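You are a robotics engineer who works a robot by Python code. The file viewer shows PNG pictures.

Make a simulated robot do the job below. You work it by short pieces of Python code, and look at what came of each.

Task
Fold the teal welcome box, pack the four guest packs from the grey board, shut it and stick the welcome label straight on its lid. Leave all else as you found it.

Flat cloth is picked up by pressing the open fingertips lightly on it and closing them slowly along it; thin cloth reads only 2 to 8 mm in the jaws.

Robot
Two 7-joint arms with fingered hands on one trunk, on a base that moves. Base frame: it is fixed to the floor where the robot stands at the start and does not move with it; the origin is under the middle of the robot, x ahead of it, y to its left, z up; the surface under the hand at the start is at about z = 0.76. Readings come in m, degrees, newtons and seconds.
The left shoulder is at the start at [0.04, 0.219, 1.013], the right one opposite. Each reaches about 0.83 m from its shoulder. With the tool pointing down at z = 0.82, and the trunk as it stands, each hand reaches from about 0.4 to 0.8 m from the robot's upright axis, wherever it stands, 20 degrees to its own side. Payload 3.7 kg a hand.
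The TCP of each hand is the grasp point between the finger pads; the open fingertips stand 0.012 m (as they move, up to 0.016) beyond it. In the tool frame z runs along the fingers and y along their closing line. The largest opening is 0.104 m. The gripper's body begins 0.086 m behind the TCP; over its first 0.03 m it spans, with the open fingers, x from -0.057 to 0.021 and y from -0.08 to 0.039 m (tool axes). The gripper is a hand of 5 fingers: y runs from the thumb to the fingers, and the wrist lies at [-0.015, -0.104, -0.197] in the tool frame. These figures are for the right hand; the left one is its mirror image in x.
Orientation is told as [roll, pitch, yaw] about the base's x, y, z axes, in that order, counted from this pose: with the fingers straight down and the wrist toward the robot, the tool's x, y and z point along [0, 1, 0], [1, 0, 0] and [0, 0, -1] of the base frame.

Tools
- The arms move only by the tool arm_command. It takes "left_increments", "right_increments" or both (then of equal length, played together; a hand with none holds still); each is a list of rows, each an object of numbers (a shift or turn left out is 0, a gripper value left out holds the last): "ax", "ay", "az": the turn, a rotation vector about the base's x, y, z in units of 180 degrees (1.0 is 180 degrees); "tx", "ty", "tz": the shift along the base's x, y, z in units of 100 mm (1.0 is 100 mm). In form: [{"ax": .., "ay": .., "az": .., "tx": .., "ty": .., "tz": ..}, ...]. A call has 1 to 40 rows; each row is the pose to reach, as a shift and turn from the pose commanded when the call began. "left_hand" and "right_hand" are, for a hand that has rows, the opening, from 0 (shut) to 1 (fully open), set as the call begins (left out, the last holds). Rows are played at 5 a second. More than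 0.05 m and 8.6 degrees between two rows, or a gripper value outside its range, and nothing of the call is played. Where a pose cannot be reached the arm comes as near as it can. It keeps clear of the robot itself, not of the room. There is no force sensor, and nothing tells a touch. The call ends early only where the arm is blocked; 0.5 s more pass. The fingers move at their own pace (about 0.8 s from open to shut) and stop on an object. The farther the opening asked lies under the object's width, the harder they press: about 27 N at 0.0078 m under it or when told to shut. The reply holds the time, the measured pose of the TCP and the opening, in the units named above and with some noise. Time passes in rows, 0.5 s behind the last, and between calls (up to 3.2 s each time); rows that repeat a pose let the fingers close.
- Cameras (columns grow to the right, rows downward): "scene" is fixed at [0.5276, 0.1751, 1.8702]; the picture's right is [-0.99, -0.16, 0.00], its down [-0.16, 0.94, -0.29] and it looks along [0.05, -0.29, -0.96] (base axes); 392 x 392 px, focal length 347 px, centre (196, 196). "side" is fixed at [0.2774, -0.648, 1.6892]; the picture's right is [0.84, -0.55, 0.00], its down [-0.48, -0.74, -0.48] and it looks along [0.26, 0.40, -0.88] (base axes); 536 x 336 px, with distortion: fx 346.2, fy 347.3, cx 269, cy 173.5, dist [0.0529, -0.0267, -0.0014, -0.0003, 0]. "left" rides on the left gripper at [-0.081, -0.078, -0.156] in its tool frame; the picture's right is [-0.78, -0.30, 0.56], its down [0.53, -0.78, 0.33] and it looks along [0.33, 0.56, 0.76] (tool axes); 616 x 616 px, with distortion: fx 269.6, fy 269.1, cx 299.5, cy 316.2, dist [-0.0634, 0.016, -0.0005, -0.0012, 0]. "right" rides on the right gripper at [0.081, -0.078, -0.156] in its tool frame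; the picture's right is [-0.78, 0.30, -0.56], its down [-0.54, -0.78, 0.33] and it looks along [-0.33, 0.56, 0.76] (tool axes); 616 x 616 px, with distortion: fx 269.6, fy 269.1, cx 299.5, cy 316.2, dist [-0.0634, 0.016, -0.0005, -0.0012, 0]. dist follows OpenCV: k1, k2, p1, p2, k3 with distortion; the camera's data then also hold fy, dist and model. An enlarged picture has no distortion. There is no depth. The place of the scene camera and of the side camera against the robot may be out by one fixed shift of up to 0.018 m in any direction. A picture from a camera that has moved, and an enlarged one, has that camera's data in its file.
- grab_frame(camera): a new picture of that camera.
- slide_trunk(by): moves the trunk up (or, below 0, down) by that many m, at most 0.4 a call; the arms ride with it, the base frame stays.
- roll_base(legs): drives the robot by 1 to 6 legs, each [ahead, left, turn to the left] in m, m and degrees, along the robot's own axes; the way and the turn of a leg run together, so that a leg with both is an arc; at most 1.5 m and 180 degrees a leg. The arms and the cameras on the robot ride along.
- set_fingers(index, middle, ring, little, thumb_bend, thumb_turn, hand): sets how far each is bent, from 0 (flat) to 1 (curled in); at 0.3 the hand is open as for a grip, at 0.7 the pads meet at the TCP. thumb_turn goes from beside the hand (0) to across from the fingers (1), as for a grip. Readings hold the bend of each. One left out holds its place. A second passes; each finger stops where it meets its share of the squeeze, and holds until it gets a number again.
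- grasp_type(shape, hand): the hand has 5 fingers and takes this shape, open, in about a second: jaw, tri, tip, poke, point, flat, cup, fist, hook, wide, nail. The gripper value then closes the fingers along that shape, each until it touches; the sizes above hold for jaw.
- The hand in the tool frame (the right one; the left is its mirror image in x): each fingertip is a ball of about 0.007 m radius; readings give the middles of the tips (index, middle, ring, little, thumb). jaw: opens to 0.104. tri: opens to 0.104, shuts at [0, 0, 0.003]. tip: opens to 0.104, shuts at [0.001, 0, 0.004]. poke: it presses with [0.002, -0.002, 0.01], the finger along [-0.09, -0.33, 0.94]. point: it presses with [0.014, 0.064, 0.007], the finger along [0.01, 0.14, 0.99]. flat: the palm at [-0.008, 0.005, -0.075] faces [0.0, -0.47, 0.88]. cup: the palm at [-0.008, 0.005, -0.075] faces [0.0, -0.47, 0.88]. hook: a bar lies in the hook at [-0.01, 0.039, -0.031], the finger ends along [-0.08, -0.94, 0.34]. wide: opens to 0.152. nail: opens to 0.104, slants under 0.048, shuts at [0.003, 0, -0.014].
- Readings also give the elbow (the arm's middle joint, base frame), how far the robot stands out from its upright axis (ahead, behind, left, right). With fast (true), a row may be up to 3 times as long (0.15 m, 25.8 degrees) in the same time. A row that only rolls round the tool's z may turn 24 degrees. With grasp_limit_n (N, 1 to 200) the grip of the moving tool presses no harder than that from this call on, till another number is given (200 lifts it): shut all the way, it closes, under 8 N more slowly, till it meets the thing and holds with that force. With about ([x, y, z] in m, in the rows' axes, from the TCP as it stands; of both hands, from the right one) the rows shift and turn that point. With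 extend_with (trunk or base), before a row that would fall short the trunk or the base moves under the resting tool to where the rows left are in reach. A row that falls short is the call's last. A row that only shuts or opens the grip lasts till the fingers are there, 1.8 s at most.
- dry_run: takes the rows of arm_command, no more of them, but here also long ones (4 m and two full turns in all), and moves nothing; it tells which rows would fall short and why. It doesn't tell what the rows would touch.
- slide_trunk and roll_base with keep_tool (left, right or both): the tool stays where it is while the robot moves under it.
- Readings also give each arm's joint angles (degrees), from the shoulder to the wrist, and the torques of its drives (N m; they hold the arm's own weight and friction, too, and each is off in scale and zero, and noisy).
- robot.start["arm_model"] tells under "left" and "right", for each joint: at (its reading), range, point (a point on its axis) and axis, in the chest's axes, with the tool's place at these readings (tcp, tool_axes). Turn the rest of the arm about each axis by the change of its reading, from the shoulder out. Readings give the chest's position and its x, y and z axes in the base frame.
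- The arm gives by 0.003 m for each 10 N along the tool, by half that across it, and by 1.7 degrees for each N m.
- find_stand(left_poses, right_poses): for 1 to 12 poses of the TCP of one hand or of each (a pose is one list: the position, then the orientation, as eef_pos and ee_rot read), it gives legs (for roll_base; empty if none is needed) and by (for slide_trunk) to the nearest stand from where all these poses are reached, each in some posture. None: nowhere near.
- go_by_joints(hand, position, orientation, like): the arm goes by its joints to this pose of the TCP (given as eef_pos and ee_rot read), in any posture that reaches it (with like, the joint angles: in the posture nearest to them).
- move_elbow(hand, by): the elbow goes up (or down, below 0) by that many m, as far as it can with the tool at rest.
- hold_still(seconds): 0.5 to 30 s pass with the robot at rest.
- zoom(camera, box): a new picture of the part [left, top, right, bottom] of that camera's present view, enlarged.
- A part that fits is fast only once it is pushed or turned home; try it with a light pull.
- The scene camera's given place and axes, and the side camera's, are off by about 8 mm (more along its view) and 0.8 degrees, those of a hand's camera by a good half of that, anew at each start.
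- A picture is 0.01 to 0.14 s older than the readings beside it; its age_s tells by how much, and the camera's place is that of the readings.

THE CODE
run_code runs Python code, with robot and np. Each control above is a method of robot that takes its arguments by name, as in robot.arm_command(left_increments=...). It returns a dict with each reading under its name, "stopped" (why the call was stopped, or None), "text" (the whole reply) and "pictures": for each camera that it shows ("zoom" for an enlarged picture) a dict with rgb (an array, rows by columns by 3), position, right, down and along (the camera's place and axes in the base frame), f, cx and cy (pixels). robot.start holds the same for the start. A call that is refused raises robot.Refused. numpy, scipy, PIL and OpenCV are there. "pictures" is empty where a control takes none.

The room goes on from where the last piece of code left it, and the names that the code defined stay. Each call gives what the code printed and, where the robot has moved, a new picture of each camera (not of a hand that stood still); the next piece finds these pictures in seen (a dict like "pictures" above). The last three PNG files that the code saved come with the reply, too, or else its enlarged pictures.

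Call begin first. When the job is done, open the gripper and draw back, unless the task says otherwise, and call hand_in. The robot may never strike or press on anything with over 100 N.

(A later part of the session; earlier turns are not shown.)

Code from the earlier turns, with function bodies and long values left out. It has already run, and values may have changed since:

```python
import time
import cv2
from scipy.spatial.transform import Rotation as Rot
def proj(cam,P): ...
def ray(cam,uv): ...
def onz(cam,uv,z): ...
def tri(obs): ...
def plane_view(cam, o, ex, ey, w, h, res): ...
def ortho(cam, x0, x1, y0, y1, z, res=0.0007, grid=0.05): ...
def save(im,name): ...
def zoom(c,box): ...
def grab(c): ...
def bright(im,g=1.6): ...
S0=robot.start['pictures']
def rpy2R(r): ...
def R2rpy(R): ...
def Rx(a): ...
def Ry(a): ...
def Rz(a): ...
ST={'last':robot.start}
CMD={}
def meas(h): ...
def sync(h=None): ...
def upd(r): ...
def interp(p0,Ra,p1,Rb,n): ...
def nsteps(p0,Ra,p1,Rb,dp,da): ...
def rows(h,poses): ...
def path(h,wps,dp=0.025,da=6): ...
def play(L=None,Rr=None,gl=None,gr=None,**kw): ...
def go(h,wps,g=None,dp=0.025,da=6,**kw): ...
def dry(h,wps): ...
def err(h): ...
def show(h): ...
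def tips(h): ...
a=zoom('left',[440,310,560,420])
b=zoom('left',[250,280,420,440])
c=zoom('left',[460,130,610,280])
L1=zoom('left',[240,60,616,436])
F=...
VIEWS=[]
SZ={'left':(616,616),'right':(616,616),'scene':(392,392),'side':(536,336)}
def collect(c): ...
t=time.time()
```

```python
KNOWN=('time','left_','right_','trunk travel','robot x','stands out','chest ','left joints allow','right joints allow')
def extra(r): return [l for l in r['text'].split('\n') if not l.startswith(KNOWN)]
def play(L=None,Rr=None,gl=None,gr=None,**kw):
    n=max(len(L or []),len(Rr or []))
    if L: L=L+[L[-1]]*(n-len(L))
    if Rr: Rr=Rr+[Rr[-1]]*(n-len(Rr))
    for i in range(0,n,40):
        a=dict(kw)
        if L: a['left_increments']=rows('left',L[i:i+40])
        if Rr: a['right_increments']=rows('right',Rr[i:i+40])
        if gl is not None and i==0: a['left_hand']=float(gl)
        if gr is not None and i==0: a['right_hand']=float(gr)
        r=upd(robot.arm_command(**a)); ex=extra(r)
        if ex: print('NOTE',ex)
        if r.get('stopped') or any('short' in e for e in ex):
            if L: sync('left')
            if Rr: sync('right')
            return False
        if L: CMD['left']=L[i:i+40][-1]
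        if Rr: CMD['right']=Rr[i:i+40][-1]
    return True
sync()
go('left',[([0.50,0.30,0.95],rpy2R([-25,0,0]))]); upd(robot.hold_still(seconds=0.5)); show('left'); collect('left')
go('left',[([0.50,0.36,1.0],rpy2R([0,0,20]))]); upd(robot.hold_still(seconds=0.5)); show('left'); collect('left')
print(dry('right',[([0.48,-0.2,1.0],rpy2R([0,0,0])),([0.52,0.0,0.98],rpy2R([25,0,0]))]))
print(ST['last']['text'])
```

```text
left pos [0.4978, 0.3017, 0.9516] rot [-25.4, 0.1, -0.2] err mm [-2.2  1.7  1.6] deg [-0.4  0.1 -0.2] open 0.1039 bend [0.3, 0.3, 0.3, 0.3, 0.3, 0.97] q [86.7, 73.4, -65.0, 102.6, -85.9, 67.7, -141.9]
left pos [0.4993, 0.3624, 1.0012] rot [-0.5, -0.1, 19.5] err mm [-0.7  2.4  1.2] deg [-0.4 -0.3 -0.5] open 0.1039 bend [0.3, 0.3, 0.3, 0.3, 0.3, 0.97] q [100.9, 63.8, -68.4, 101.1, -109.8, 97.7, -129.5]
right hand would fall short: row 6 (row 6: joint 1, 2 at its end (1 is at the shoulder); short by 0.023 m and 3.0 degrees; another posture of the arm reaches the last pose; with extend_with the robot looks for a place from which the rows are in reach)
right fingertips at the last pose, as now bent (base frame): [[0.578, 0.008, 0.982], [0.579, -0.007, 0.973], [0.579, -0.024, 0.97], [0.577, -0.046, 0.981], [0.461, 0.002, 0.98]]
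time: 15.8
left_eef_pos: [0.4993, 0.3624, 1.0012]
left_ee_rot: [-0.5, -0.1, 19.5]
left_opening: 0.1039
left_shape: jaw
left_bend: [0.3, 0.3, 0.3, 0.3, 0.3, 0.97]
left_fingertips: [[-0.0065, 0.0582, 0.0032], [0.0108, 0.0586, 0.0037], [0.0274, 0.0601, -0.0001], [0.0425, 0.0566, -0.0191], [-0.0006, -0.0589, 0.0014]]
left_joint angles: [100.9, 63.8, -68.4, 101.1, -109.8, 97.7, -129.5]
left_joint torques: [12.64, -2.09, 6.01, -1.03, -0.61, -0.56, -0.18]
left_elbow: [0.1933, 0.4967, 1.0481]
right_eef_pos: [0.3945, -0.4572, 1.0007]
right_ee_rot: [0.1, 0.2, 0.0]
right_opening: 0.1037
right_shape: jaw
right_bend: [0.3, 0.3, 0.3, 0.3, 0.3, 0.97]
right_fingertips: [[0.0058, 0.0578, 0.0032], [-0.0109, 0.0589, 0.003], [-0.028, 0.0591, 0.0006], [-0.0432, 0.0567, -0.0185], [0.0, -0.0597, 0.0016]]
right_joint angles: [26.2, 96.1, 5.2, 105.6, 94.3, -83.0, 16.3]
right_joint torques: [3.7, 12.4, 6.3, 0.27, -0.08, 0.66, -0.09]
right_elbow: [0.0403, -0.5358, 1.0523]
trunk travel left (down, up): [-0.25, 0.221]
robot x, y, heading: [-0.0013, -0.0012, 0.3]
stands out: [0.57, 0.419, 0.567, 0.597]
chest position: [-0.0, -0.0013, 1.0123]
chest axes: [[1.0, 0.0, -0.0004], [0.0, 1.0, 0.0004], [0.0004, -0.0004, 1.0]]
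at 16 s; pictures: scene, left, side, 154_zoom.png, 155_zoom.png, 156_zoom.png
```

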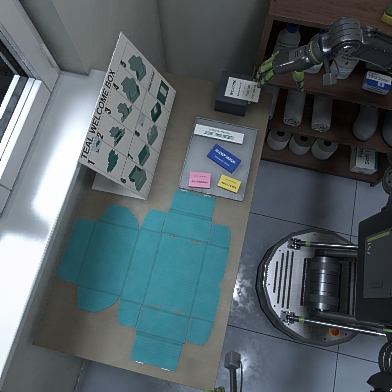

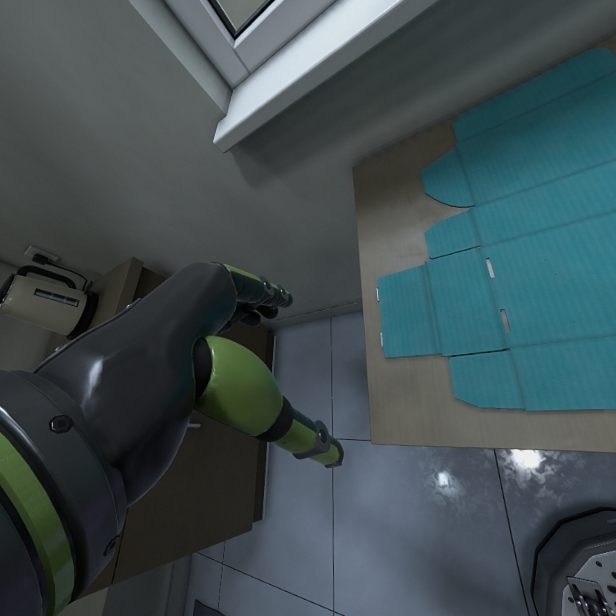

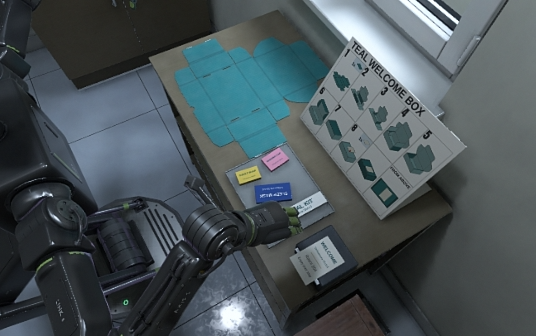

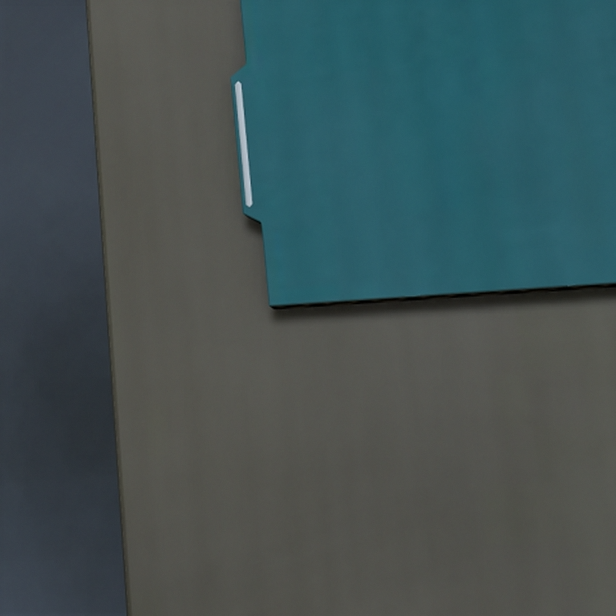

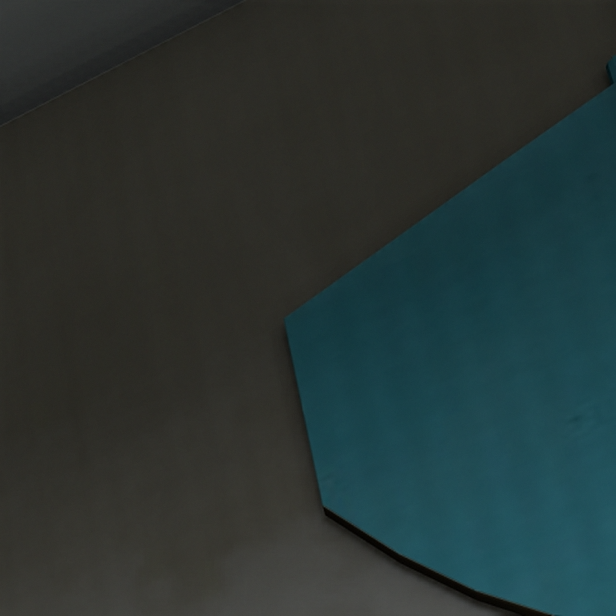

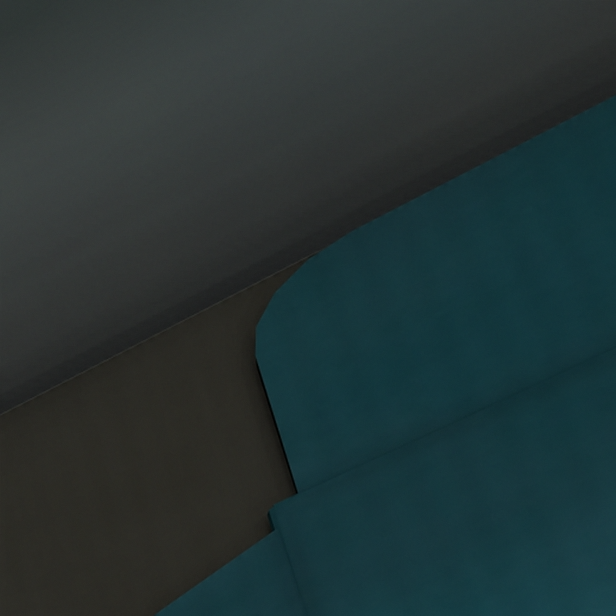

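```python
from scipy.optimize import least_squares
AM=robot.start['arm_model']
def rodr(a,t):
    K=np.array([[0,-a[2],a[1]],[a[2],0,-a[0]],[-a[1],a[0],0]]); return np.eye(3)+np.sin(t)*K+(1-np.cos(t))*K@K
for h in AM:
    m=AM[h]; m['A']=np.array(m['axis'])/np.linalg.norm(m['axis'],axis=1)[:,None]; m['P']=np.array(m['point']); m['lo'],m['hi']=np.array(m['range']).T
    U,_,V=np.linalg.svd(np.array(m['tool_axes']).T); m['T']=U@V
def chest():
    r=ST['last']; return np.array(r['chest position']),np.array(r['chest axes']).T
def fk(h,q,ch=None,full=False):
    m=AM[h]; c,R=ch or chest(); t=c.copy(); pts=[];ax=[]
    for i in range(7):
        pts.append(R@m['P'][i]+t); ax.append(R@m['A'][i])
        Ri=rodr(m['A'][i],np.radians(q[i]-m['at'][i])); t=R@(m['P'][i]-Ri@m['P'][i])+t; R=R@Ri
    p=R@np.array(m['tcp'])+t; Rt=R@m['T']
    return (p,Rt,np.array(pts),np.array(ax)) if full else (p,Rt)
def jac(h,q,ch=None):
    p,R,pts,ax=fk(h,q,ch,True); return np.vstack([np.cross(ax,p-pts).T,ax.T])
def ik(h,p,R,q0,ch=None,w=1e-4,marg=3):
    m=AM[h]; p=np.array(p,float); q0=np.clip(np.array(q0,float),m['lo']+marg+.01,m['hi']-marg-.01)
    def f(q):
        a,b=fk(h,q,ch); return np.r_[(a-p),0.2*Rot.from_matrix(b@R.T).as_rotvec(),w*np.radians(q-q0)]
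    def J(q):
        j=jac(h,q,ch); j[3:]*=0.2; return np.vstack([j,w*np.eye(7)])*np.pi/180
    s=least_squares(f,q0,J,bounds=(m['lo']+marg,m['hi']-marg),max_nfev=60)
    return s.x,np.linalg.norm(s.fun[:6])
def iks(h,p,R,ch=None,n=20):
    m=AM[h]; out=[]; rng=np.random.default_rng(0)
    for i in range(n):
        q,e=ik(h,p,R,m['lo']+rng.random(7)*(m['hi']-m['lo']),ch)
        if e<1e-3: out.append(q)
    return out
def margin(h,q): m=AM[h]; return np.minimum(q-m['lo'],m['hi']-q).min()
for h in('left','right'): print(fk(h,ST['last'][h+'_joint angles'])[0],meas(h)[0])
for h,s in(('left',1),('right',-1)):
  for dz in (0,0.15):
    ch=(np.array([0.05,0,1.012+dz]),np.eye(3))
    print(h,dz)
    for q in sorted(iks(h,[0.58,0.07*s,0.78],rpy2R([0,0,-20*s]),ch),key=lambda q:-margin(h,q))[:6]:
        print('  ',q.round(0),round(margin(h,q)),fk(h,q,ch,True)[2][3])
```

```text
[0.498  0.3629 1.0006] [0.4993 0.3624 1.0012]
[ 0.3937 -0.4566  1.0012] [ 0.3945 -0.4572  1.0007]
left 0
   [ 91.  34. -97. 103.  58. -61.  59.] 41 [0.3625 0.3832 1.0121]
   [  98.   33. -107.  103. -120.   55. -117.] 40 [0.3638 0.3775 1.0446]
   [  85.   35.  -90.  103. -124.   65. -124.] 40 [0.3607 0.3845 0.9895]
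   [ 67.  32. -67. 103.  47. -77.  45.] 38 [0.3506 0.3713 0.9119]
   [  76.   34.  -78.  103. -128.   71. -130.] 36 [0.3563 0.3811 0.9488]
   [ 50.  21. -43. 103.  34. -91.  30.] 24 [0.3308 0.3212 0.8318]
left 0.15
   [ 48.  28. -66.  93.  31. -63.  41.] 51 [0.3095 0.3535 0.9754]
   [ 32.  16. -40.  93.  20. -72.  21.] 39 [0.2644 0.2982 0.9085]
   [  84.   27. -116.   93. -140.   43. -105.] 24 [0.3763 0.3506 1.1209]
   [  76.   30. -105.   93. -141.   48. -113.] 23 [0.3637 0.3624 1.0872]
   [  66.   31.  -92.   93. -143.   54. -122.] 21 [0.3465 0.3678 1.0473]
   [  55.   30.  -76.   93. -147.   60. -132.] 17 [0.3245 0.3629 1.0025]
right 0
   [ 87.  35. -93. 103.  57. -63.  57.] 41 [ 0.3596 -0.3831  0.9999]
   [  96.   34. -105.  103. -120.   56. -118.] 41 [ 0.3619 -0.3779  1.0386]
   [ 67.  32. -67. 103.  47. -77.  45.] 38 [ 0.3488 -0.3707  0.9136]
   [  81.   35.  -85.  103. -126.   67. -127.] 38 [ 0.357  -0.3827  0.9719]
   [  75.   34.  -78.  103. -128.   71. -130.] 36 [ 0.3543 -0.3798  0.9488]
   [ 50.  21. -42. 103.  34. -91.  29.] 24 [ 0.3286 -0.3186  0.8307]
right 0.15
   [ 48.  29. -66.  93.  31. -63.  41.] 51 [ 0.3086 -0.3528  0.9777]
   [ 31.  17. -39.  93.  20. -72.  21.] 40 [ 0.2628 -0.2964  0.9091]
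   [  83.   28. -116.   93. -140.   43. -105.] 24 [ 0.3748 -0.3495  1.1212]
   [  74.   31. -103.   93. -141.   48. -115.] 23 [ 0.3601 -0.3622  1.083 ]
   [  66.   32.  -91.   93. -143.   53. -123.] 21 [ 0.3445 -0.3664  1.0474]
   [ 21.  -5. -13.  93.   4. -77.  -5.] 18 [ 0.2205 -0.188   0.8752]
at 16 s; pictures: none, as the robot has not moved
```

```python
print(onz(seen['scene'] if 'scene' in seen else S0['scene'],(257,285),0.15))
r=upd(robot.slide_trunk(by=0.15)); print(extra(r)); sync()
r=upd(robot.roll_base(legs=[[0.03,0.10,-3.3]])); print(extra(r),r['robot x, y, heading'],r['chest position']); sync()
show('left');show('right')
q,e=ik('left',[0.50,0.36,1.08],rpy2R([0,0,-10]),[48,40,-66,100,40,-70,40]); print(q,e)
r=upd(robot.go_by_joints(hand='left',position=[0.50,0.36,1.08],orientation=[0,0,-10],like=[float(x) for x in q])); print(extra(r)); sync(); show('left')
```

```text
[0.2508 0.0507 0.15  ]
[]
[] [0.034, 0.0943, -3.3] [0.0341, 0.0969, 1.1595]
left pos [0.5515, 0.4297, 1.1503] rot [-0.4, 0.0, 16.4] err mm [0. 0. 0.] deg [0. 0. 0.] open 0.1039 bend [0.3, 0.3, 0.3, 0.3, 0.3, 0.97] q [101.9, 63.6, -69.1, 100.8, -109.6, 98.0, -129.5]
right pos [0.4023, -0.3819, 1.1494] rot [0.0, 0.2, -3.2] err mm [0. 0. 0.] deg [0. 0. 0.] open 0.1037 bend [0.3, 0.3, 0.3, 0.3, 0.3, 0.97] q [24.6, 97.1, 6.4, 105.3, 95.1, -82.5, 16.1]
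[ 70.0833  64.6868 -40.7395 119.0448  72.2684 -93.3289  38.0781] 6.014576007725162e-07
[]
left pos [0.5008, 0.3593, 1.0803] rot [0.0, -0.2, -10.3] err mm [0. 0. 0.] deg [0. 0. 0.] open 0.1039 bend [0.3, 0.3, 0.3, 0.3, 0.3, 0.97] q [70.3, 66.2, -41.9, 118.9, 73.0, -91.2, 37.5]
at 26 s; pictures: scene, right, left, side
```

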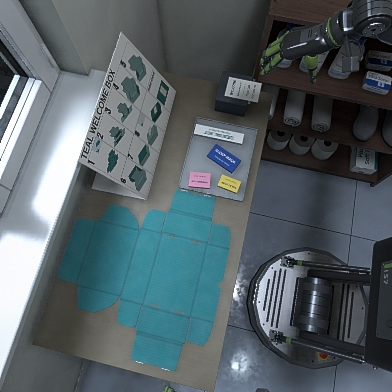

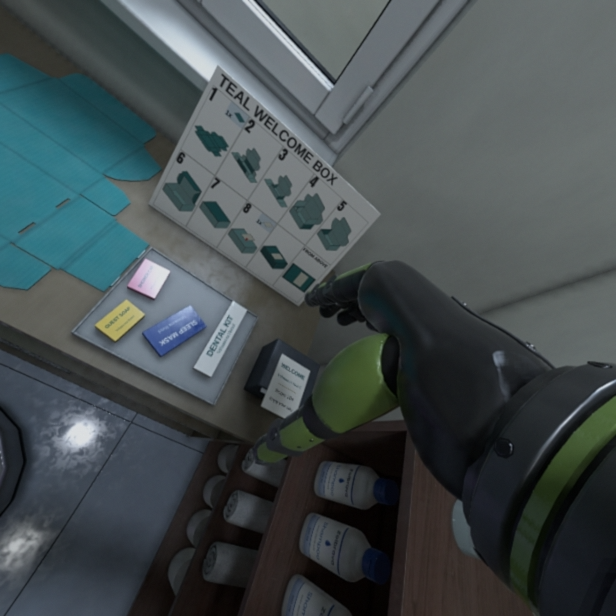

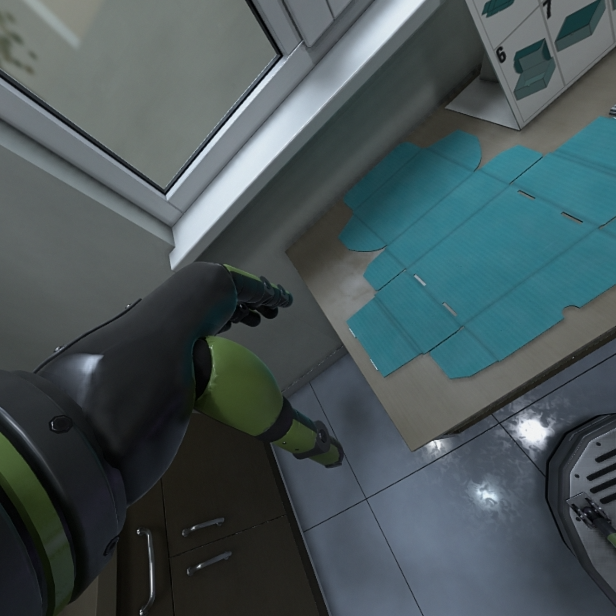

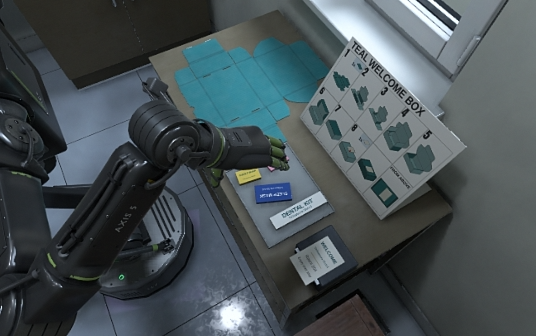

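```python
def gj(h,p,R,like=(48,35,-60,100,40,-70,40)):
    q,e=ik(h,p,R,like)
    if e>1e-3: print('ik fail',e,q); return False
    r=upd(robot.go_by_joints(hand=h,position=[float(x) for x in p],orientation=[float(x) for x in R2rpy(R)],like=[float(x) for x in q]))
    if extra(r): print(extra(r))
    CMD[h]=(np.array(p,float),R); show(h); return True
CMD['left']=(np.array([0.50,0.36,1.08]),rpy2R([0,0,-10]))
collect('left')
gj('right',[0.50,-0.12,1.05],rpy2R([0,0,20])); upd(robot.hold_still(seconds=0.5)); collect('right')
for p,r in [([0.52,-0.10,0.95],[15,0,45]),([0.58,-0.05,0.93],[25,10,20]),([0.52,0.05,0.95],[10,0,0]),([0.50,-0.15,0.95],[0,0,70])]:
    print(dry('right',[(p,rpy2R(r))])[:100])
    go('right',[(p,rpy2R(r))]); upd(robot.hold_still(seconds=0.5)); show('right'); collect('right')
save(np.hstack([v['full']['rgb'] for v in VIEWS[-4:-2]]),'a')
```

```text
right pos [0.4992, -0.1214, 1.0497] rot [-0.2, 0.0, 20.2] err mm [-0.8 -1.4 -0.3] deg [-0.2 -0.1  0.2] open 0.1036 bend [0.3, 0.3, 0.3, 0.3, 0.3, 0.97] q [64.7, 46.6, -38.7, 115.9, 65.4, -94.7, 29.3]
every row is in reach
right fingertips at the last pose, as now bent (base frame): [[0.556, -0.054, 
right pos [0.518, -0.1, 0.9498] rot [15.0, 0.0, 45.0] err mm [-2.   0.  -0.2] deg [0. 0. 0.] open 0.1036 bend [0.3, 0.3, 0.3, 0.3, 0.3, 0.97] q [51.8, 42.8, -37.0, 95.6, 83.6, -80.6, -6.5]
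every row is in reach
right fingertips at the last pose, as now bent (base frame): [[0.631, -0.024, 
right pos [0.5795, -0.0497, 0.9291] rot [24.8, 10.0, 20.0] err mm [-0.5  0.3 -0.9] deg [-0.2 -0.1  0. ] open 0.1036 bend [0.3, 0.3, 0.3, 0.3, 0.3, 0.97] q [57.8, 31.2, -43.6, 82.3, 71.5, -78.9, 21.8]
every row is in reach
right fingertips at the last pose, as now bent (base frame): [[0.578, 0.056, 0
right pos [0.5199, 0.0511, 0.9509] rot [10.2, 0.3, 0.0] err mm [-0.1  1.1  0.9] deg [ 0.2  0.3 -0. ] open 0.1036 bend [0.3, 0.3, 0.3, 0.3, 0.3, 0.97] q [58.8, 22.4, -56.5, 111.7, 36.2, -94.8, 66.2]
every row is in reach
right fingertips at the last pose, as now bent (base frame): [[0.514, -0.093, 
right pos [0.497, -0.1503, 0.9493] rot [0.2, -0.2, 70.0] err mm [-3.  -0.3 -0.7] deg [0.3 0.1 0. ] open 0.1036 bend [0.3, 0.3, 0.3, 0.3, 0.3, 0.97] q [56.3, 52.5, -44.6, 97.1, 94.7, -79.5, -37.9]
at 39 s; pictures: scene, right, side, a.png
```

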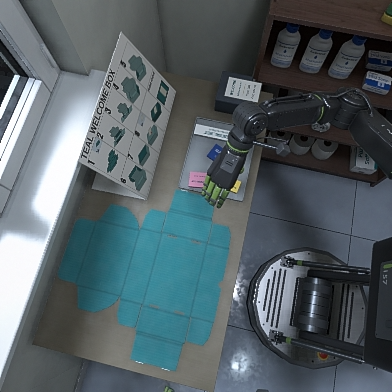

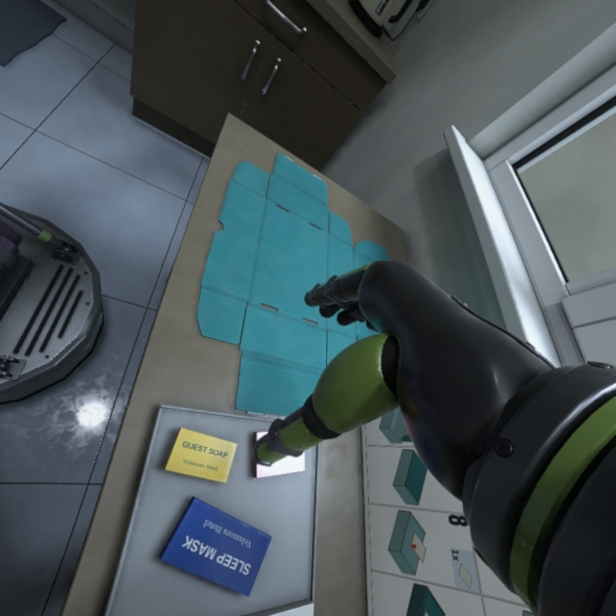

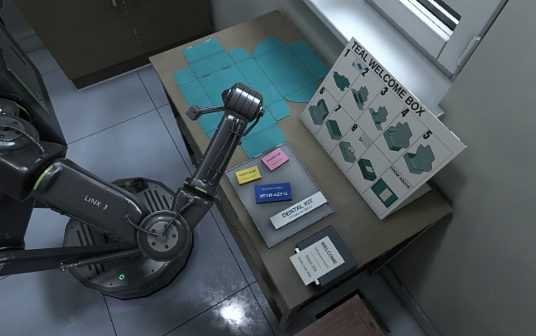

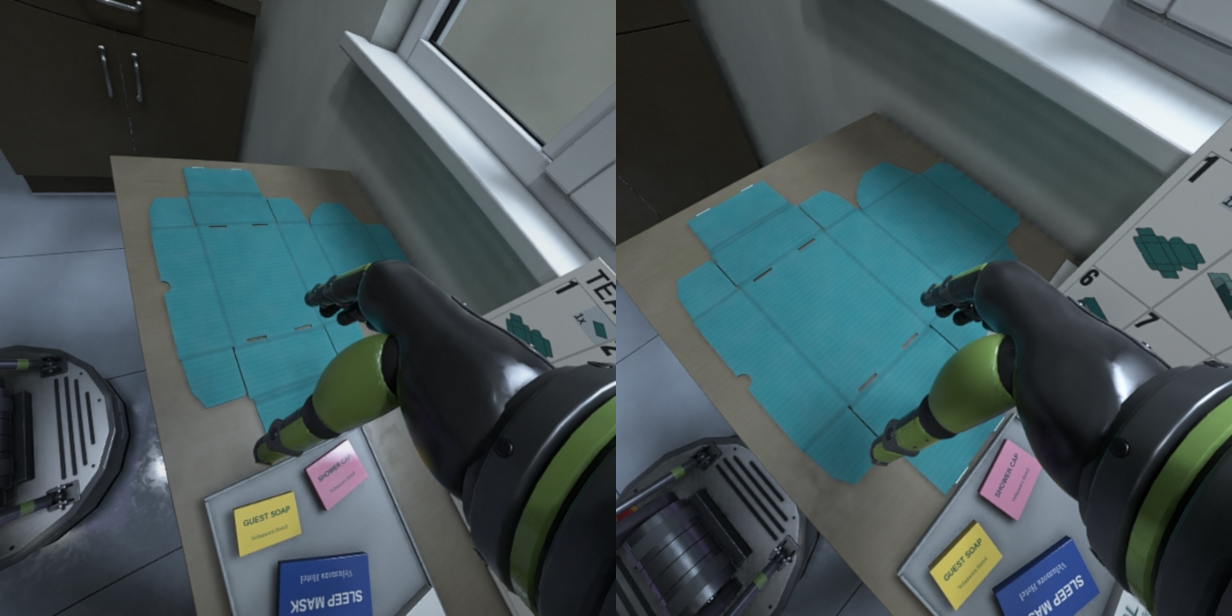

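```python
def tealness(im):
    a=im.astype(np.float32); r,g,b=a[...,0],a[...,1],a[...,2]
    return np.clip(((g+b)/2-r),0,None)
RES=0.0003; PW=280
def patch(cam,k):
    x,y=F[k]; o=[x+PW/2*RES,y+PW/2*RES,0.76]
    im=plane_view(cam,o,[0,-1,0],[-1,0,0],PW,PW,RES); t=tealness(im)
    t=np.clip(t/ (np.percentile(t,92)+1e-6)*1.4-0.2,0,1)
    return cv2.GaussianBlur(t,(0,0),2.0),im
OBS=[]; TW=70
refs={}
for k in F:
    best=None
    for i in (3,4,7,8,10,11,12):
        v=VIEWS[i]
        if k in v['z']:
            t,im=patch(v['z'][k],k); c=im[PW//2-TW:PW//2+TW,PW//2-TW:PW//2+TW]
            if (c.sum(-1)==0).mean()==0:
                best=t[PW//2-TW:PW//2+TW,PW//2-TW:PW//2+TW]; break
    refs[k]=best
    if best is None: continue
    for i,v in enumerate(VIEWS):
        if k not in v['z']: continue
        t,im=patch(v['z'][k],k); m=cv2.matchTemplate(t,best,cv2.TM_CCOEFF_NORMED)
        _,s,_,loc=cv2.minMaxLoc(m)
        if s<(0.85 if k[0]=='s' else 0.96) or min(loc)==0 or max(loc)==m.shape[0]-1: continue
        x,y=F[k]; P=np.array([x-(loc[1]+TW-PW/2)*RES,y-(loc[0]+TW-PW/2)*RES,0.76])
        d=P-v['z'][k]['position']; OBS.append((i,k,d/np.linalg.norm(d),s))
print(len(OBS),{k:sum(o[1]==k for o in OBS) for k in F})
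cams=['left','right','scene','side']; keys=list(F)
def frame(cam): return np.array([cam['right'],cam['down'],cam['along']]).T
def res_(x,obs):
    out=[]
    for i,k,d,s in obs:
        v=VIEWS[i]; c=v['z'][k]; j=cams.index(v['c']); Fm=frame(c)
        pos=c['position']+Fm@x[6*j:6*j+3]; dd=Fm@Rot.from_rotvec(x[6*j+3:6*j+6]).as_matrix()@Fm.T@d
        P=x[24+3*keys.index(k):27+3*keys.index(k)]
        out.append(np.cross(P-pos,dd)*(1 if j<2 else 0.5))
    pri=np.r_[[x[6*j:6*j+3]/0.008 for j in range(4)]].ravel(); pr2=np.r_[[x[6*j+3:6*j+6]/0.012 for j in range(4)]].ravel()
    return np.r_[np.concatenate(out)/0.0005,pri,pr2,(x[24:]-x0[24:])/0.05]
x0=np.r_[np.zeros(24),np.array([[*F[k],0.76] for k in keys]).ravel()]
s=least_squares(res_,x0,args=(OBS,),loss='soft_l1'); XC=s.x
e=np.linalg.norm(s.fun[:3*len(OBS)].reshape(-1,3),axis=1)*0.5
for j,c in enumerate(cams): print(c,XC[6*j:6*j+3]*1000,np.degrees(XC[6*j+3:6*j+6]))
for k in keys: print(k,XC[24+3*keys.index(k):27+3*keys.index(k)],np.round([e[n] for n,o in enumerate(OBS) if o[1]==k],1))
for i in range(len(VIEWS)): print(i,VIEWS[i]['c'],np.round(np.mean([e[n] for n,o in enumerate(OBS) if o[0]==i]),2))
```

```text
176 {'sLN': 13, 'sLF': 14, 'sRN': 12, 'sRF': 13, 'notch': 13, 'eFL': 11, 'eBL': 13, 'eBR': 9, 'eFR': 7, 'iLF': 12, 'iLN': 9, 'iRF': 6, 'iRN': 1, 'dL': 12, 'dR': 8, 'tL': 13, 'tR': 10}
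left [ 3.341  -0.476  -3.3935] [-0.1905 -0.314   0.2345]
right [ 2.7882  4.6422 -2.5572] [ 0.3957 -0.4723 -0.0945]
scene [ 4.9951 -4.795   5.2701] [ 0.1399 -0.5886 -0.4982]
side [  2.9291  15.4838 -11.8781] [-0.031   0.1674 -0.234 ]
sLN [0.5765 0.2059 0.7625] [0.6 0.3 0.7 0.3 2.2 1.2 0.1 0.5 0.3 1.6 1.6 1.  0.3]
sLF [0.6534 0.1996 0.7624] [0.7 0.2 0.2 0.7 0.1 2.2 1.1 0.2 0.6 0.4 1.4 1.5 1.1 0.6]
sRN [ 0.5636 -0.0138  0.7618] [0.5 0.1 0.2 0.3 0.6 1.3 0.4 0.8 0.8 1.4 1.3 0.3]
sRF [ 0.6428 -0.0209  0.7616] [0.4 0.  0.3 0.4 0.4 0.9 1.  0.3 0.6 0.9 1.6 1.3 0.3]
notch [0.4655 0.1015 0.7627] [0.5 0.6 0.3 0.8 0.3 1.7 0.9 0.3 0.5 1.2 1.7 1.3 0.4]
eFL [0.483  0.2735 0.7629] [0.3 0.4 1.  0.3 1.  0.2 0.5 1.6 1.7 0.9 0.4]
eBL [0.7537 0.2606 0.7624] [0.6 0.1 0.1 0.4 0.3 1.2 0.4 0.9 0.3 1.4 1.9 0.7 0.7]
eBR [ 0.7364 -0.0843  0.7612] [1.  0.1 0.4 0.7 0.3 0.6 0.6 0.2 0.4]
eFR [ 0.464  -0.0743  0.7595] [ 0.  12.6  0.7  1.6  0.9  1.2  1.4]
iLF [0.6924 0.3585 0.7625] [0.4 0.2 0.3 0.7 0.4 0.3 0.8 0.5 1.5 1.9 0.6 0.6]
iLN [0.5514 0.3617 0.7653] [10.8  0.5  0.1 28.9  0.3  0.8  0.1 19.8  2.3]
iRF [ 0.6605 -0.1716  0.7619] [17.6  0.8  0.4  0.3  1.5 20.6]
iRN [ 0.526  -0.1707  0.76  ] [0.]
dL [0.8828 0.2492 0.7628] [ 1.2 12.9  0.4  0.5  2.2  1.   0.8  1.4  0.5 17.7 23.3  1.4]
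dR [ 0.8646 -0.0879  0.7604] [1.2 0.4 0.9 0.3 0.9 0.2 0.4 0.5]
tL [0.9612 0.1691 0.7621] [1.1 0.6 0.4 0.7 0.6 2.  0.  1.6 0.8 0.4 0.7 2.  0.8]
tR [ 0.9525 -0.0208  0.7601] [1.3 0.7 1.  0.5 1.3 0.1 0.5 0.4 1.2 0.7]
0 left 0.76
1 scene 2.58
2 side 2.05
3 left 0.7
4 left 0.35
5 left 1.37
6 left 2.79
7 left 0.47
8 left 0.53
9 right 0.62
10 right 2.42
11 right 4.22
12 right 2.85
13 right 0.79
at 39 s; pictures: none, as the robot has not moved
```

```python
good=[o for n,o in enumerate(OBS) if e[n]<4]
s=least_squares(res_,XC,args=(good,),loss='soft_l1'); XC=s.x
def fix(cam,c):
    j=cams.index(c); Fm=frame(cam); o=dict(cam); o['position']=cam['position']+Fm@XC[6*j:6*j+3]
    G=Fm@Rot.from_rotvec(XC[6*j+3:6*j+6]).as_matrix(); o['right'],o['down'],o['along']=G.T; return o
def Z(c,box): return fix(zoom(c,box),c)
def G(c): return fix(grab(c),c)
def look(c,P,r,minpx=None):
    cam=G(c); W,H=SZ[c]; P=np.array(P,float)
    pts=P+r*np.array([[1,0,0],[-1,0,0],[0,1,0],[0,-1,0],[0,0,1],[0,0,-1],[.7,.7,0],[-.7,.7,0],[.7,-.7,0],[-.7,-.7,0]])
    uv=proj(cam,pts); lo=uv.min(0);hi=uv.max(0); s=max((hi-lo).max()/2,minpx or W/12); m=(lo+hi)/2
    sx,sy=s*W/H,s
    m=np.clip(m,[min(sx,W/2),min(sy,H/2)],[max(W-sx,W/2),max(H-sy,H/2)])
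    return Z(c,[max(0,m[0]-sx),max(0,m[1]-sy),min(W,m[0]+sx),min(H,m[1]+sy)])
BOX={'c':np.array([0.6095,0.0935,0.76]),'a':-3.2}
def B(u,v,w=0): return BOX['c']+Rz(BOX['a'])@np.array([u,v,w],float)
def Binv(P): return (np.array(P)-BOX['c'])@Rz(BOX['a'])
def BR(r=0,p=0,y=0): return Rz(BOX['a'])@rpy2R([r,p,y])
def bortho(cam,u0,u1,v0,v1,w,res=0.0005,grid=0.02,g=1.3):
    W=int((v1-v0)/res);H=int((u1-u0)/res); M=Rz(BOX['a'])
    im=bright(plane_view(cam,B(u1,v1,w),-M[:,1],-M[:,0],W,H,res),g)
    if grid:
        us=np.arange(np.ceil(u0/grid)*grid,u1,grid); vs=np.arange(np.ceil(v0/grid)*grid,v1,grid)
        for x in us:
            r=int(round((u1-x)/res)); cv2.putText(im,'%d'%round(x*1000),(0,r+4),0,0.38,(255,255,0),1)
            for y in vs: cv2.drawMarker(im,(int(round((v1-y)/res)),r),(255,0,0),cv2.MARKER_CROSS,4,1)
        for y in vs: cv2.putText(im,'%d'%round(y*1000),(int(round((v1-y)/res))-10,12),0,0.38,(255,255,0),1)
    return im
save(bortho(fix(L1,'left'),-0.17,0.38,-0.29,0.29,0.002,0.0005),'a')
```

```text
at 39 s; pictures: a.png
```

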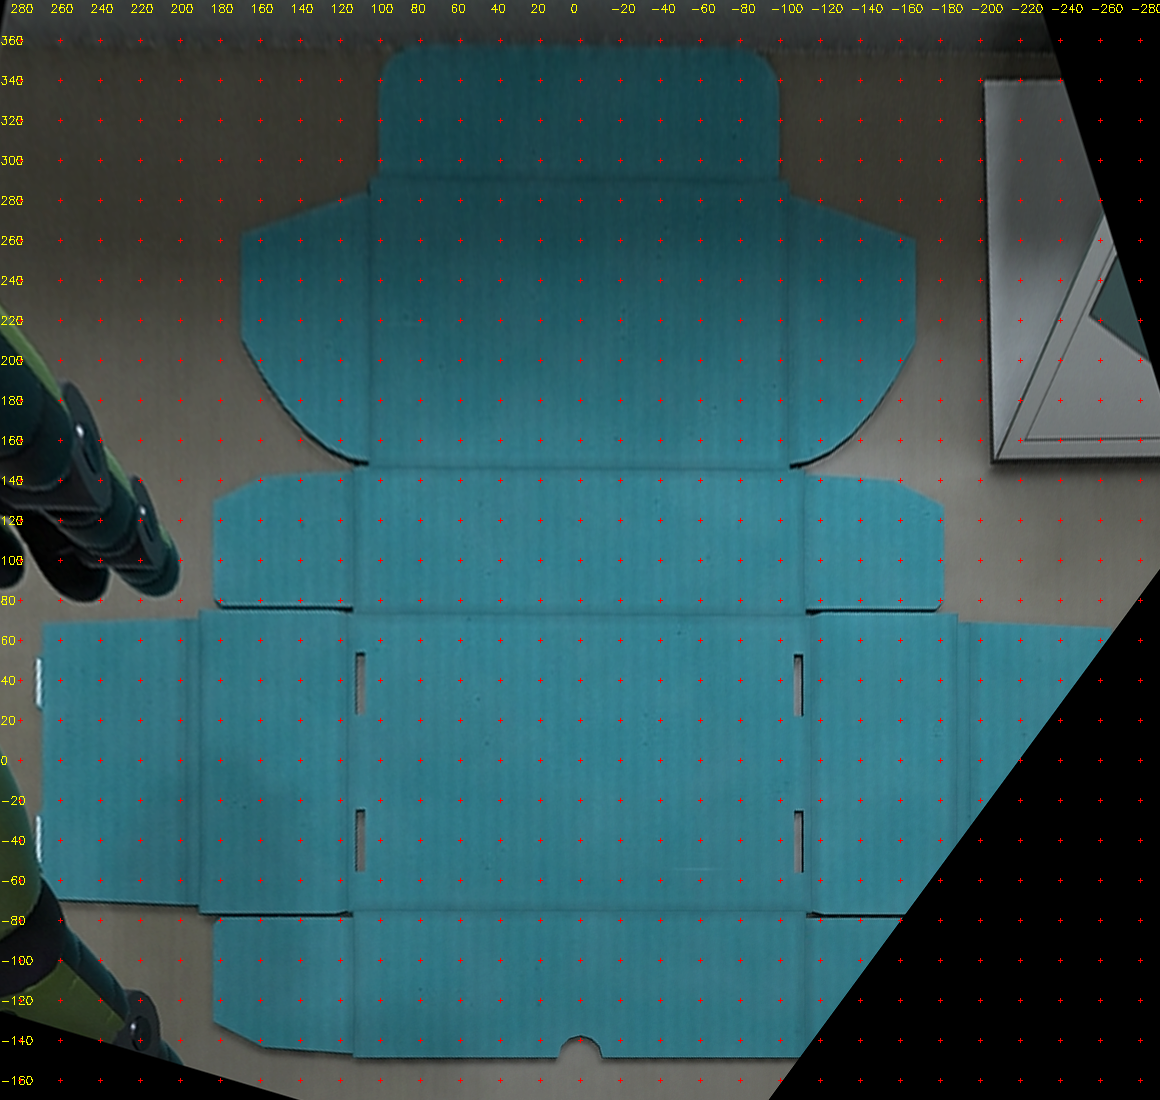

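```python
BOX['c']=B(-0.001,0.0003,0)
go('right',[([0.52,-0.02,0.90],BR(0,0,0))])
go('left',[([0.50,0.28,0.92],BR(0,0,-25))])
r=upd(robot.grasp_type(shape='nail',hand='right')); print(r['right_bend'],r['right_fingertips'],r['right_opening'])
for g in (0.46,0.3,0.15):
    go('right',[(None,None)]*3,g=g); r=ST['last']; print(g,r['right_bend'],r['right_fingertips'],r['right_opening'])
p,R=meas('right')
a=look('left',p+[0,0,0.04],0.1); b=look('right',p,0.04); c=look('left',p+[0,0,0.01],0.035)
save(bright(a['rgb'],1.6),'a');save(bright(b['rgb'],1.6),'b');save(bright(c['rgb'],1.8),'c')
```

```text
[0.31, 0.92, 0.93, 0.93, 0.3, 0.97] [[0.0006, 0.0576, 0.0027], [-0.0092, -0.0033, -0.0459], [-0.0247, -0.0077, -0.0516], [-0.0371, -0.0093, -0.0569], [0.0, -0.0597, 0.0016]] 0.1033
0.46 [0.6, 0.93, 0.95, 0.96, 0.39, 1.0] [[0.0012, 0.0315, -0.014], [-0.0099, -0.0037, -0.0474], [-0.0252, -0.0071, -0.0551], [-0.0372, -0.0074, -0.0622], [0.001, -0.0306, -0.0139]] 0.0485
0.3 [0.7, 0.93, 0.95, 0.96, 0.5, 1.0] [[0.0023, 0.0235, -0.0137], [-0.0099, -0.0037, -0.0474], [-0.0252, -0.0071, -0.0551], [-0.0363, -0.0078, -0.0601], [0.0019, -0.0232, -0.0148]] 0.0314
0.15 [0.73, 0.93, 0.95, 0.96, 0.5, 1.0] [[0.0028, 0.0132, -0.0139], [-0.0093, -0.0032, -0.0481], [-0.0252, -0.0071, -0.0551], [-0.036, -0.0081, -0.0616], [0.0025, -0.0158, -0.0149]] 0.0151
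at 50 s; pictures: scene, right, left, side, a.png, b.png, c.png
```

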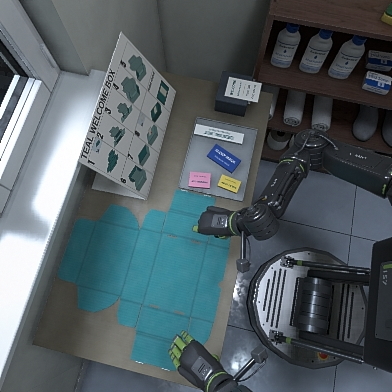

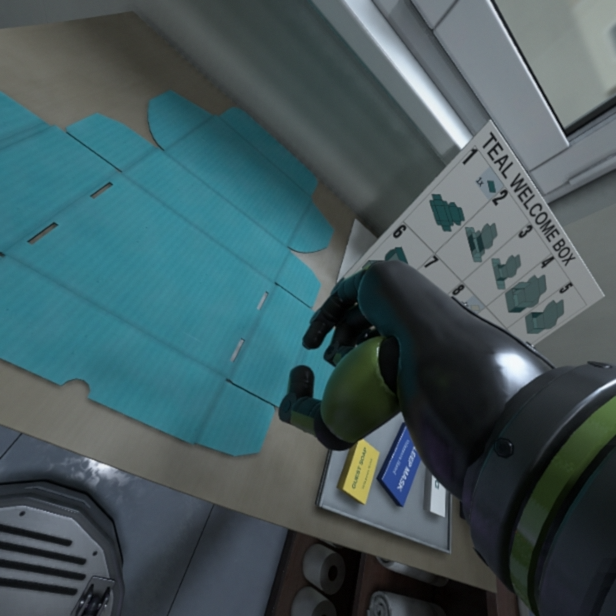

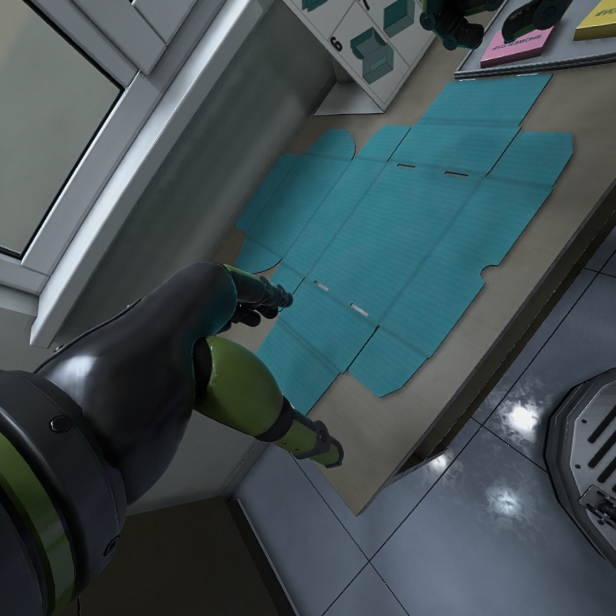

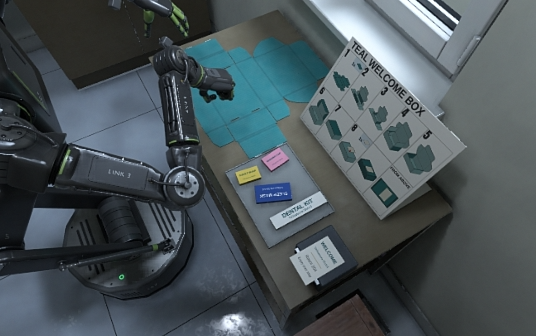

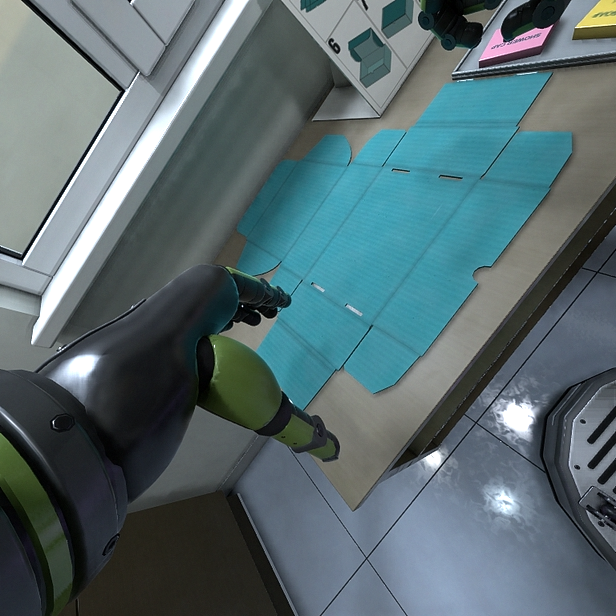

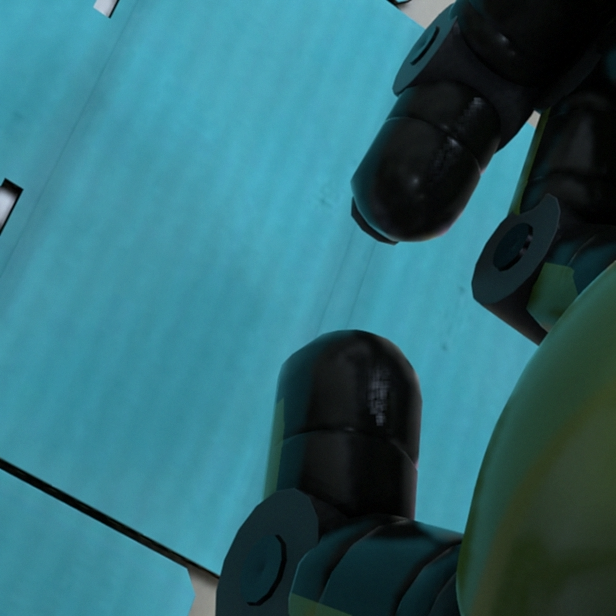

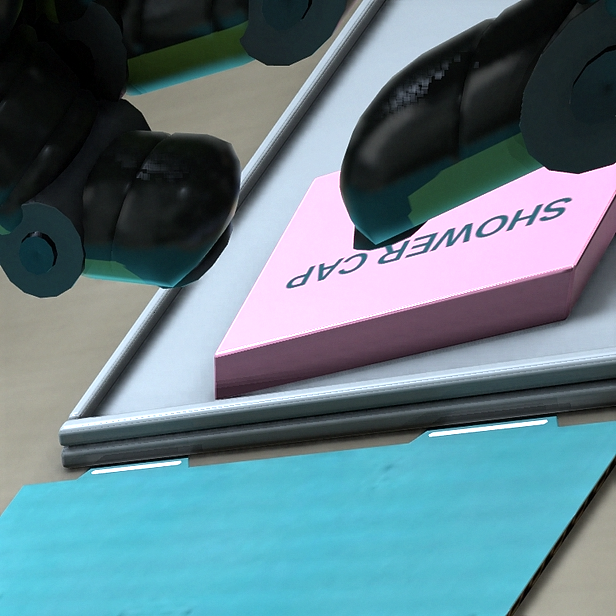

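```python
go('right',[([0.54,-0.04,1.0],BR(0,0,0))])
print(dry('left',[([0.50,0.20,1.0],BR(-55,0,-35))]))
go('left',[([0.50,0.20,1.0],BR(-55,0,-35))]); show('left')
cam=G('left'); print(cam['position'],cam['along'])
def toolview(cam,h,res=0.0004,x=0.0):
    p,R=meas(h); o=p+R@np.array([x,0.13,-0.2]); im=bright(plane_view(cam,o,-R[:,1],R[:,2],int(0.26/res),int(0.24/res),res),1.7)
    for yy in np.arange(-0.12,0.13,0.02):
        for zz in np.arange(-0.18,0.04,0.02): cv2.drawMarker(im,(int((0.13-yy)/res),int((zz+0.2)/res)),(255,0,0) if abs(yy)+abs(zz)>1e-6 else (255,255,0),cv2.MARKER_CROSS,5,1)
    return im
p,R=meas('right')
save(toolview(look('left',p+[0,0,0.07],0.13),'right'),'a')
```

```text
every row is in reach
left fingertips at the last pose, as now bent (base frame): [[0.542, 0.159, 1.003], [0.548, 0.166, 0.989], [0.557, 0.176, 0.977], [0.57, 0.196, 0.976], [0.453, 0.235, 0.999]]
left pos [0.5008, 0.1991, 0.9999] rot [-55.1, -0.2, -38.1] err mm [ 0.8 -0.9 -0.1] deg [-0.2 -0.1  0.1] open 0.1039 bend [0.3, 0.3, 0.3, 0.3, 0.3, 0.97] q [48.3, 48.7, -39.4, 93.2, 114.4, -67.7, 10.6]
[0.4875 0.3111 1.1588] [ 0.1749 -0.6796 -0.7125]
at 54 s; pictures: scene, right, left, side, a.png
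```

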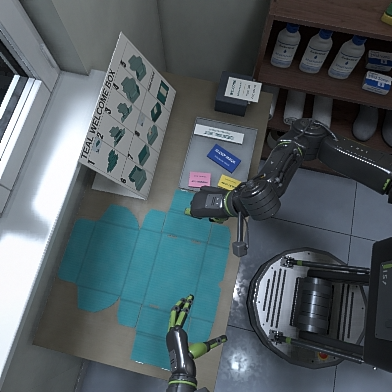

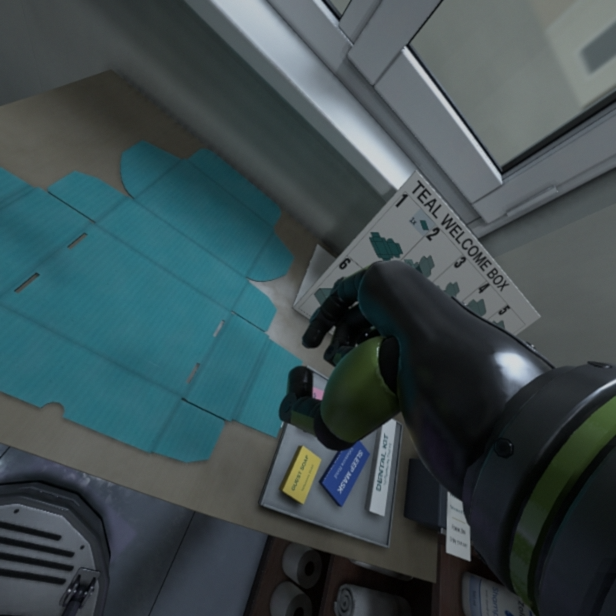

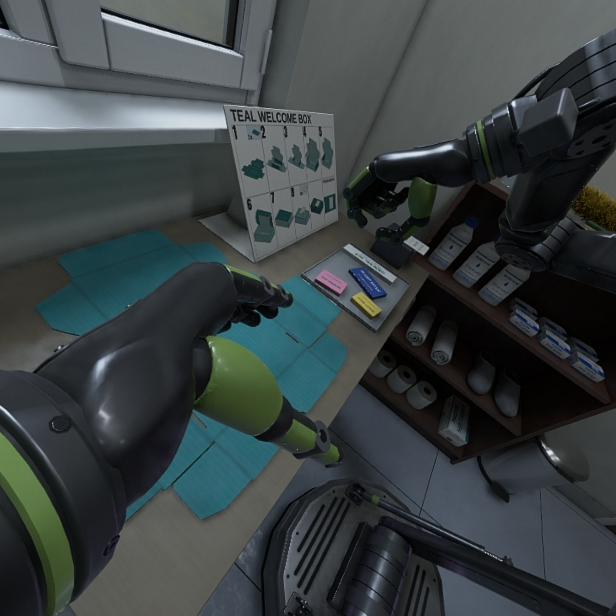

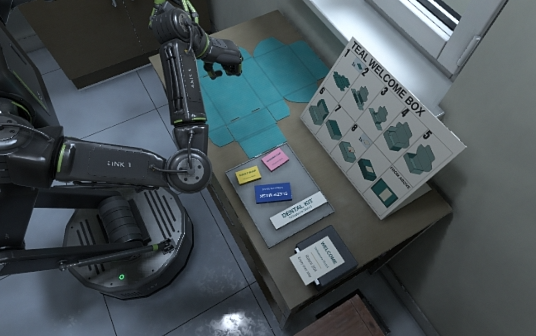

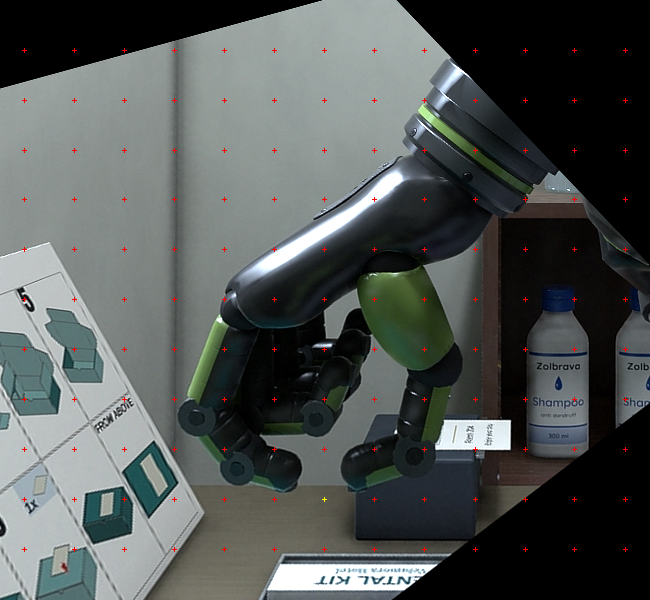

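```python
SH={}
def rec(name):
    r=ST['last']; p,R=meas('right'); cam=look('left',p+[0,0,0.06],0.115)
    im=toolview(cam,'right',0.0005); cv2.putText(im,name,(5,20),0,0.7,(255,255,0),2); SH[name]=(im,np.array(r['right_fingertips']),r['right_bend'],cam,(p,R))
    print(name,r['right_bend'],np.array(r['right_fingertips']).round(3).tolist(),r['right_opening'])
for sh,gs in (('nail',(0.46,0.0)),('jaw',(1,0.5,0.0)),('tip',(0,)),('poke',(None,)),('point',(None,)),('flat',(None,)),('hook',(None,)),('wide',(None,)),('tri',(0.15,))):
    upd(robot.grasp_type(shape=sh,hand='right'))
    for g in gs:
        if g is not None: go('right',[(None,None)]*4,g=g)
        rec(sh+str(g))
ims=[v[0] for v in SH.values()]
for n,nm in enumerate('abc'): save(np.vstack([np.hstack(ims[4*n:4*n+2]),np.hstack(ims[4*n+2:4*n+4])]),nm)
```

```text
nail0.46 [0.6, 0.93, 0.95, 0.96, 0.38, 1.0] [[0.001, 0.031, -0.014], [-0.009, -0.004, -0.047], [-0.025, -0.007, -0.055], [-0.036, -0.008, -0.062], [0.001, -0.032, -0.013]] 0.0486
nail0.0 [0.77, 0.96, 0.98, 0.99, 0.52, 1.0] [[0.003, 0.003, -0.014], [-0.009, -0.004, -0.052], [-0.025, -0.006, -0.06], [-0.036, -0.007, -0.065], [0.003, -0.006, -0.015]] 0.0
jaw1 [0.3, 0.3, 0.3, 0.31, 0.33, 0.97] [[0.006, 0.059, 0.003], [-0.01, 0.059, 0.005], [-0.028, 0.06, -0.0], [-0.043, 0.055, -0.018], [-0.0, -0.059, 0.002]] 0.0992
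jaw0.5 [0.5, 0.5, 0.5, 0.49, 0.5, 1.0] [[0.005, 0.032, 0.003], [-0.011, 0.033, 0.003], [-0.027, 0.033, -0.0], [-0.043, 0.036, -0.012], [0.0, -0.034, 0.003]] 0.0521
jaw0.0 [0.7, 0.71, 0.71, 0.71, 0.73, 1.0] [[0.006, 0.004, 0.004], [-0.01, 0.001, 0.003], [-0.027, 0.003, -0.0], [-0.043, 0.006, -0.013], [-0.001, 0.0, 0.001]] 0.0
tip0 [0.7, 0.97, 0.99, 1.0, 0.73, 1.0] [[0.002, 0.002, 0.004], [-0.009, -0.004, -0.053], [-0.025, -0.007, -0.061], [-0.036, -0.007, -0.066], [-0.004, -0.004, 0.001]] 0.0001
pokeNone [0.68, 0.9, 0.92, 0.93, 1.0, 0.93] [[0.001, 0.005, 0.004], [-0.01, -0.003, -0.042], [-0.026, -0.007, -0.05], [-0.037, -0.008, -0.057], [0.011, 0.001, -0.039]] 0.0001
pointNone [0.27, 0.97, 0.98, 0.97, 0.97, 0.57] [[0.014, 0.066, 0.0], [-0.009, -0.007, -0.053], [-0.025, -0.01, -0.059], [-0.037, -0.011, -0.062], [0.019, 0.034, -0.026]] 0.0001
flatNone [0.04, 0.05, 0.08, 0.18, 0.33, 0.14] [[0.011, 0.092, -0.02], [-0.01, 0.1, -0.013], [-0.032, 0.088, -0.016], [-0.057, 0.064, -0.027], [0.042, 0.056, -0.046]] 0.0961
hookNone [0.56, 0.49, 0.52, 0.6, 0.77, 0.17] [[0.008, 0.035, -0.016], [-0.011, 0.04, -0.008], [-0.028, 0.036, -0.013], [-0.046, 0.028, -0.028], [0.049, 0.049, -0.043]] 0.0399
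wideNone [0.16, 0.19, 0.18, 0.05, 0.01, 0.79] [[0.006, 0.081, -0.014], [-0.011, 0.078, -0.012], [-0.026, 0.077, -0.013], [-0.045, 0.074, -0.034], [0.007, -0.077, -0.009]] 0.1279
tri0.15 [0.64, 0.64, 0.95, 0.96, 0.65, 1.0] [[0.008, 0.016, 0.005], [-0.009, 0.015, 0.004], [-0.026, -0.007, -0.055], [-0.037, -0.008, -0.062], [-0.0, -0.016, 0.003]] 0.0138
at 86 s; pictures: scene, side, a.png, b.png, c.png
```

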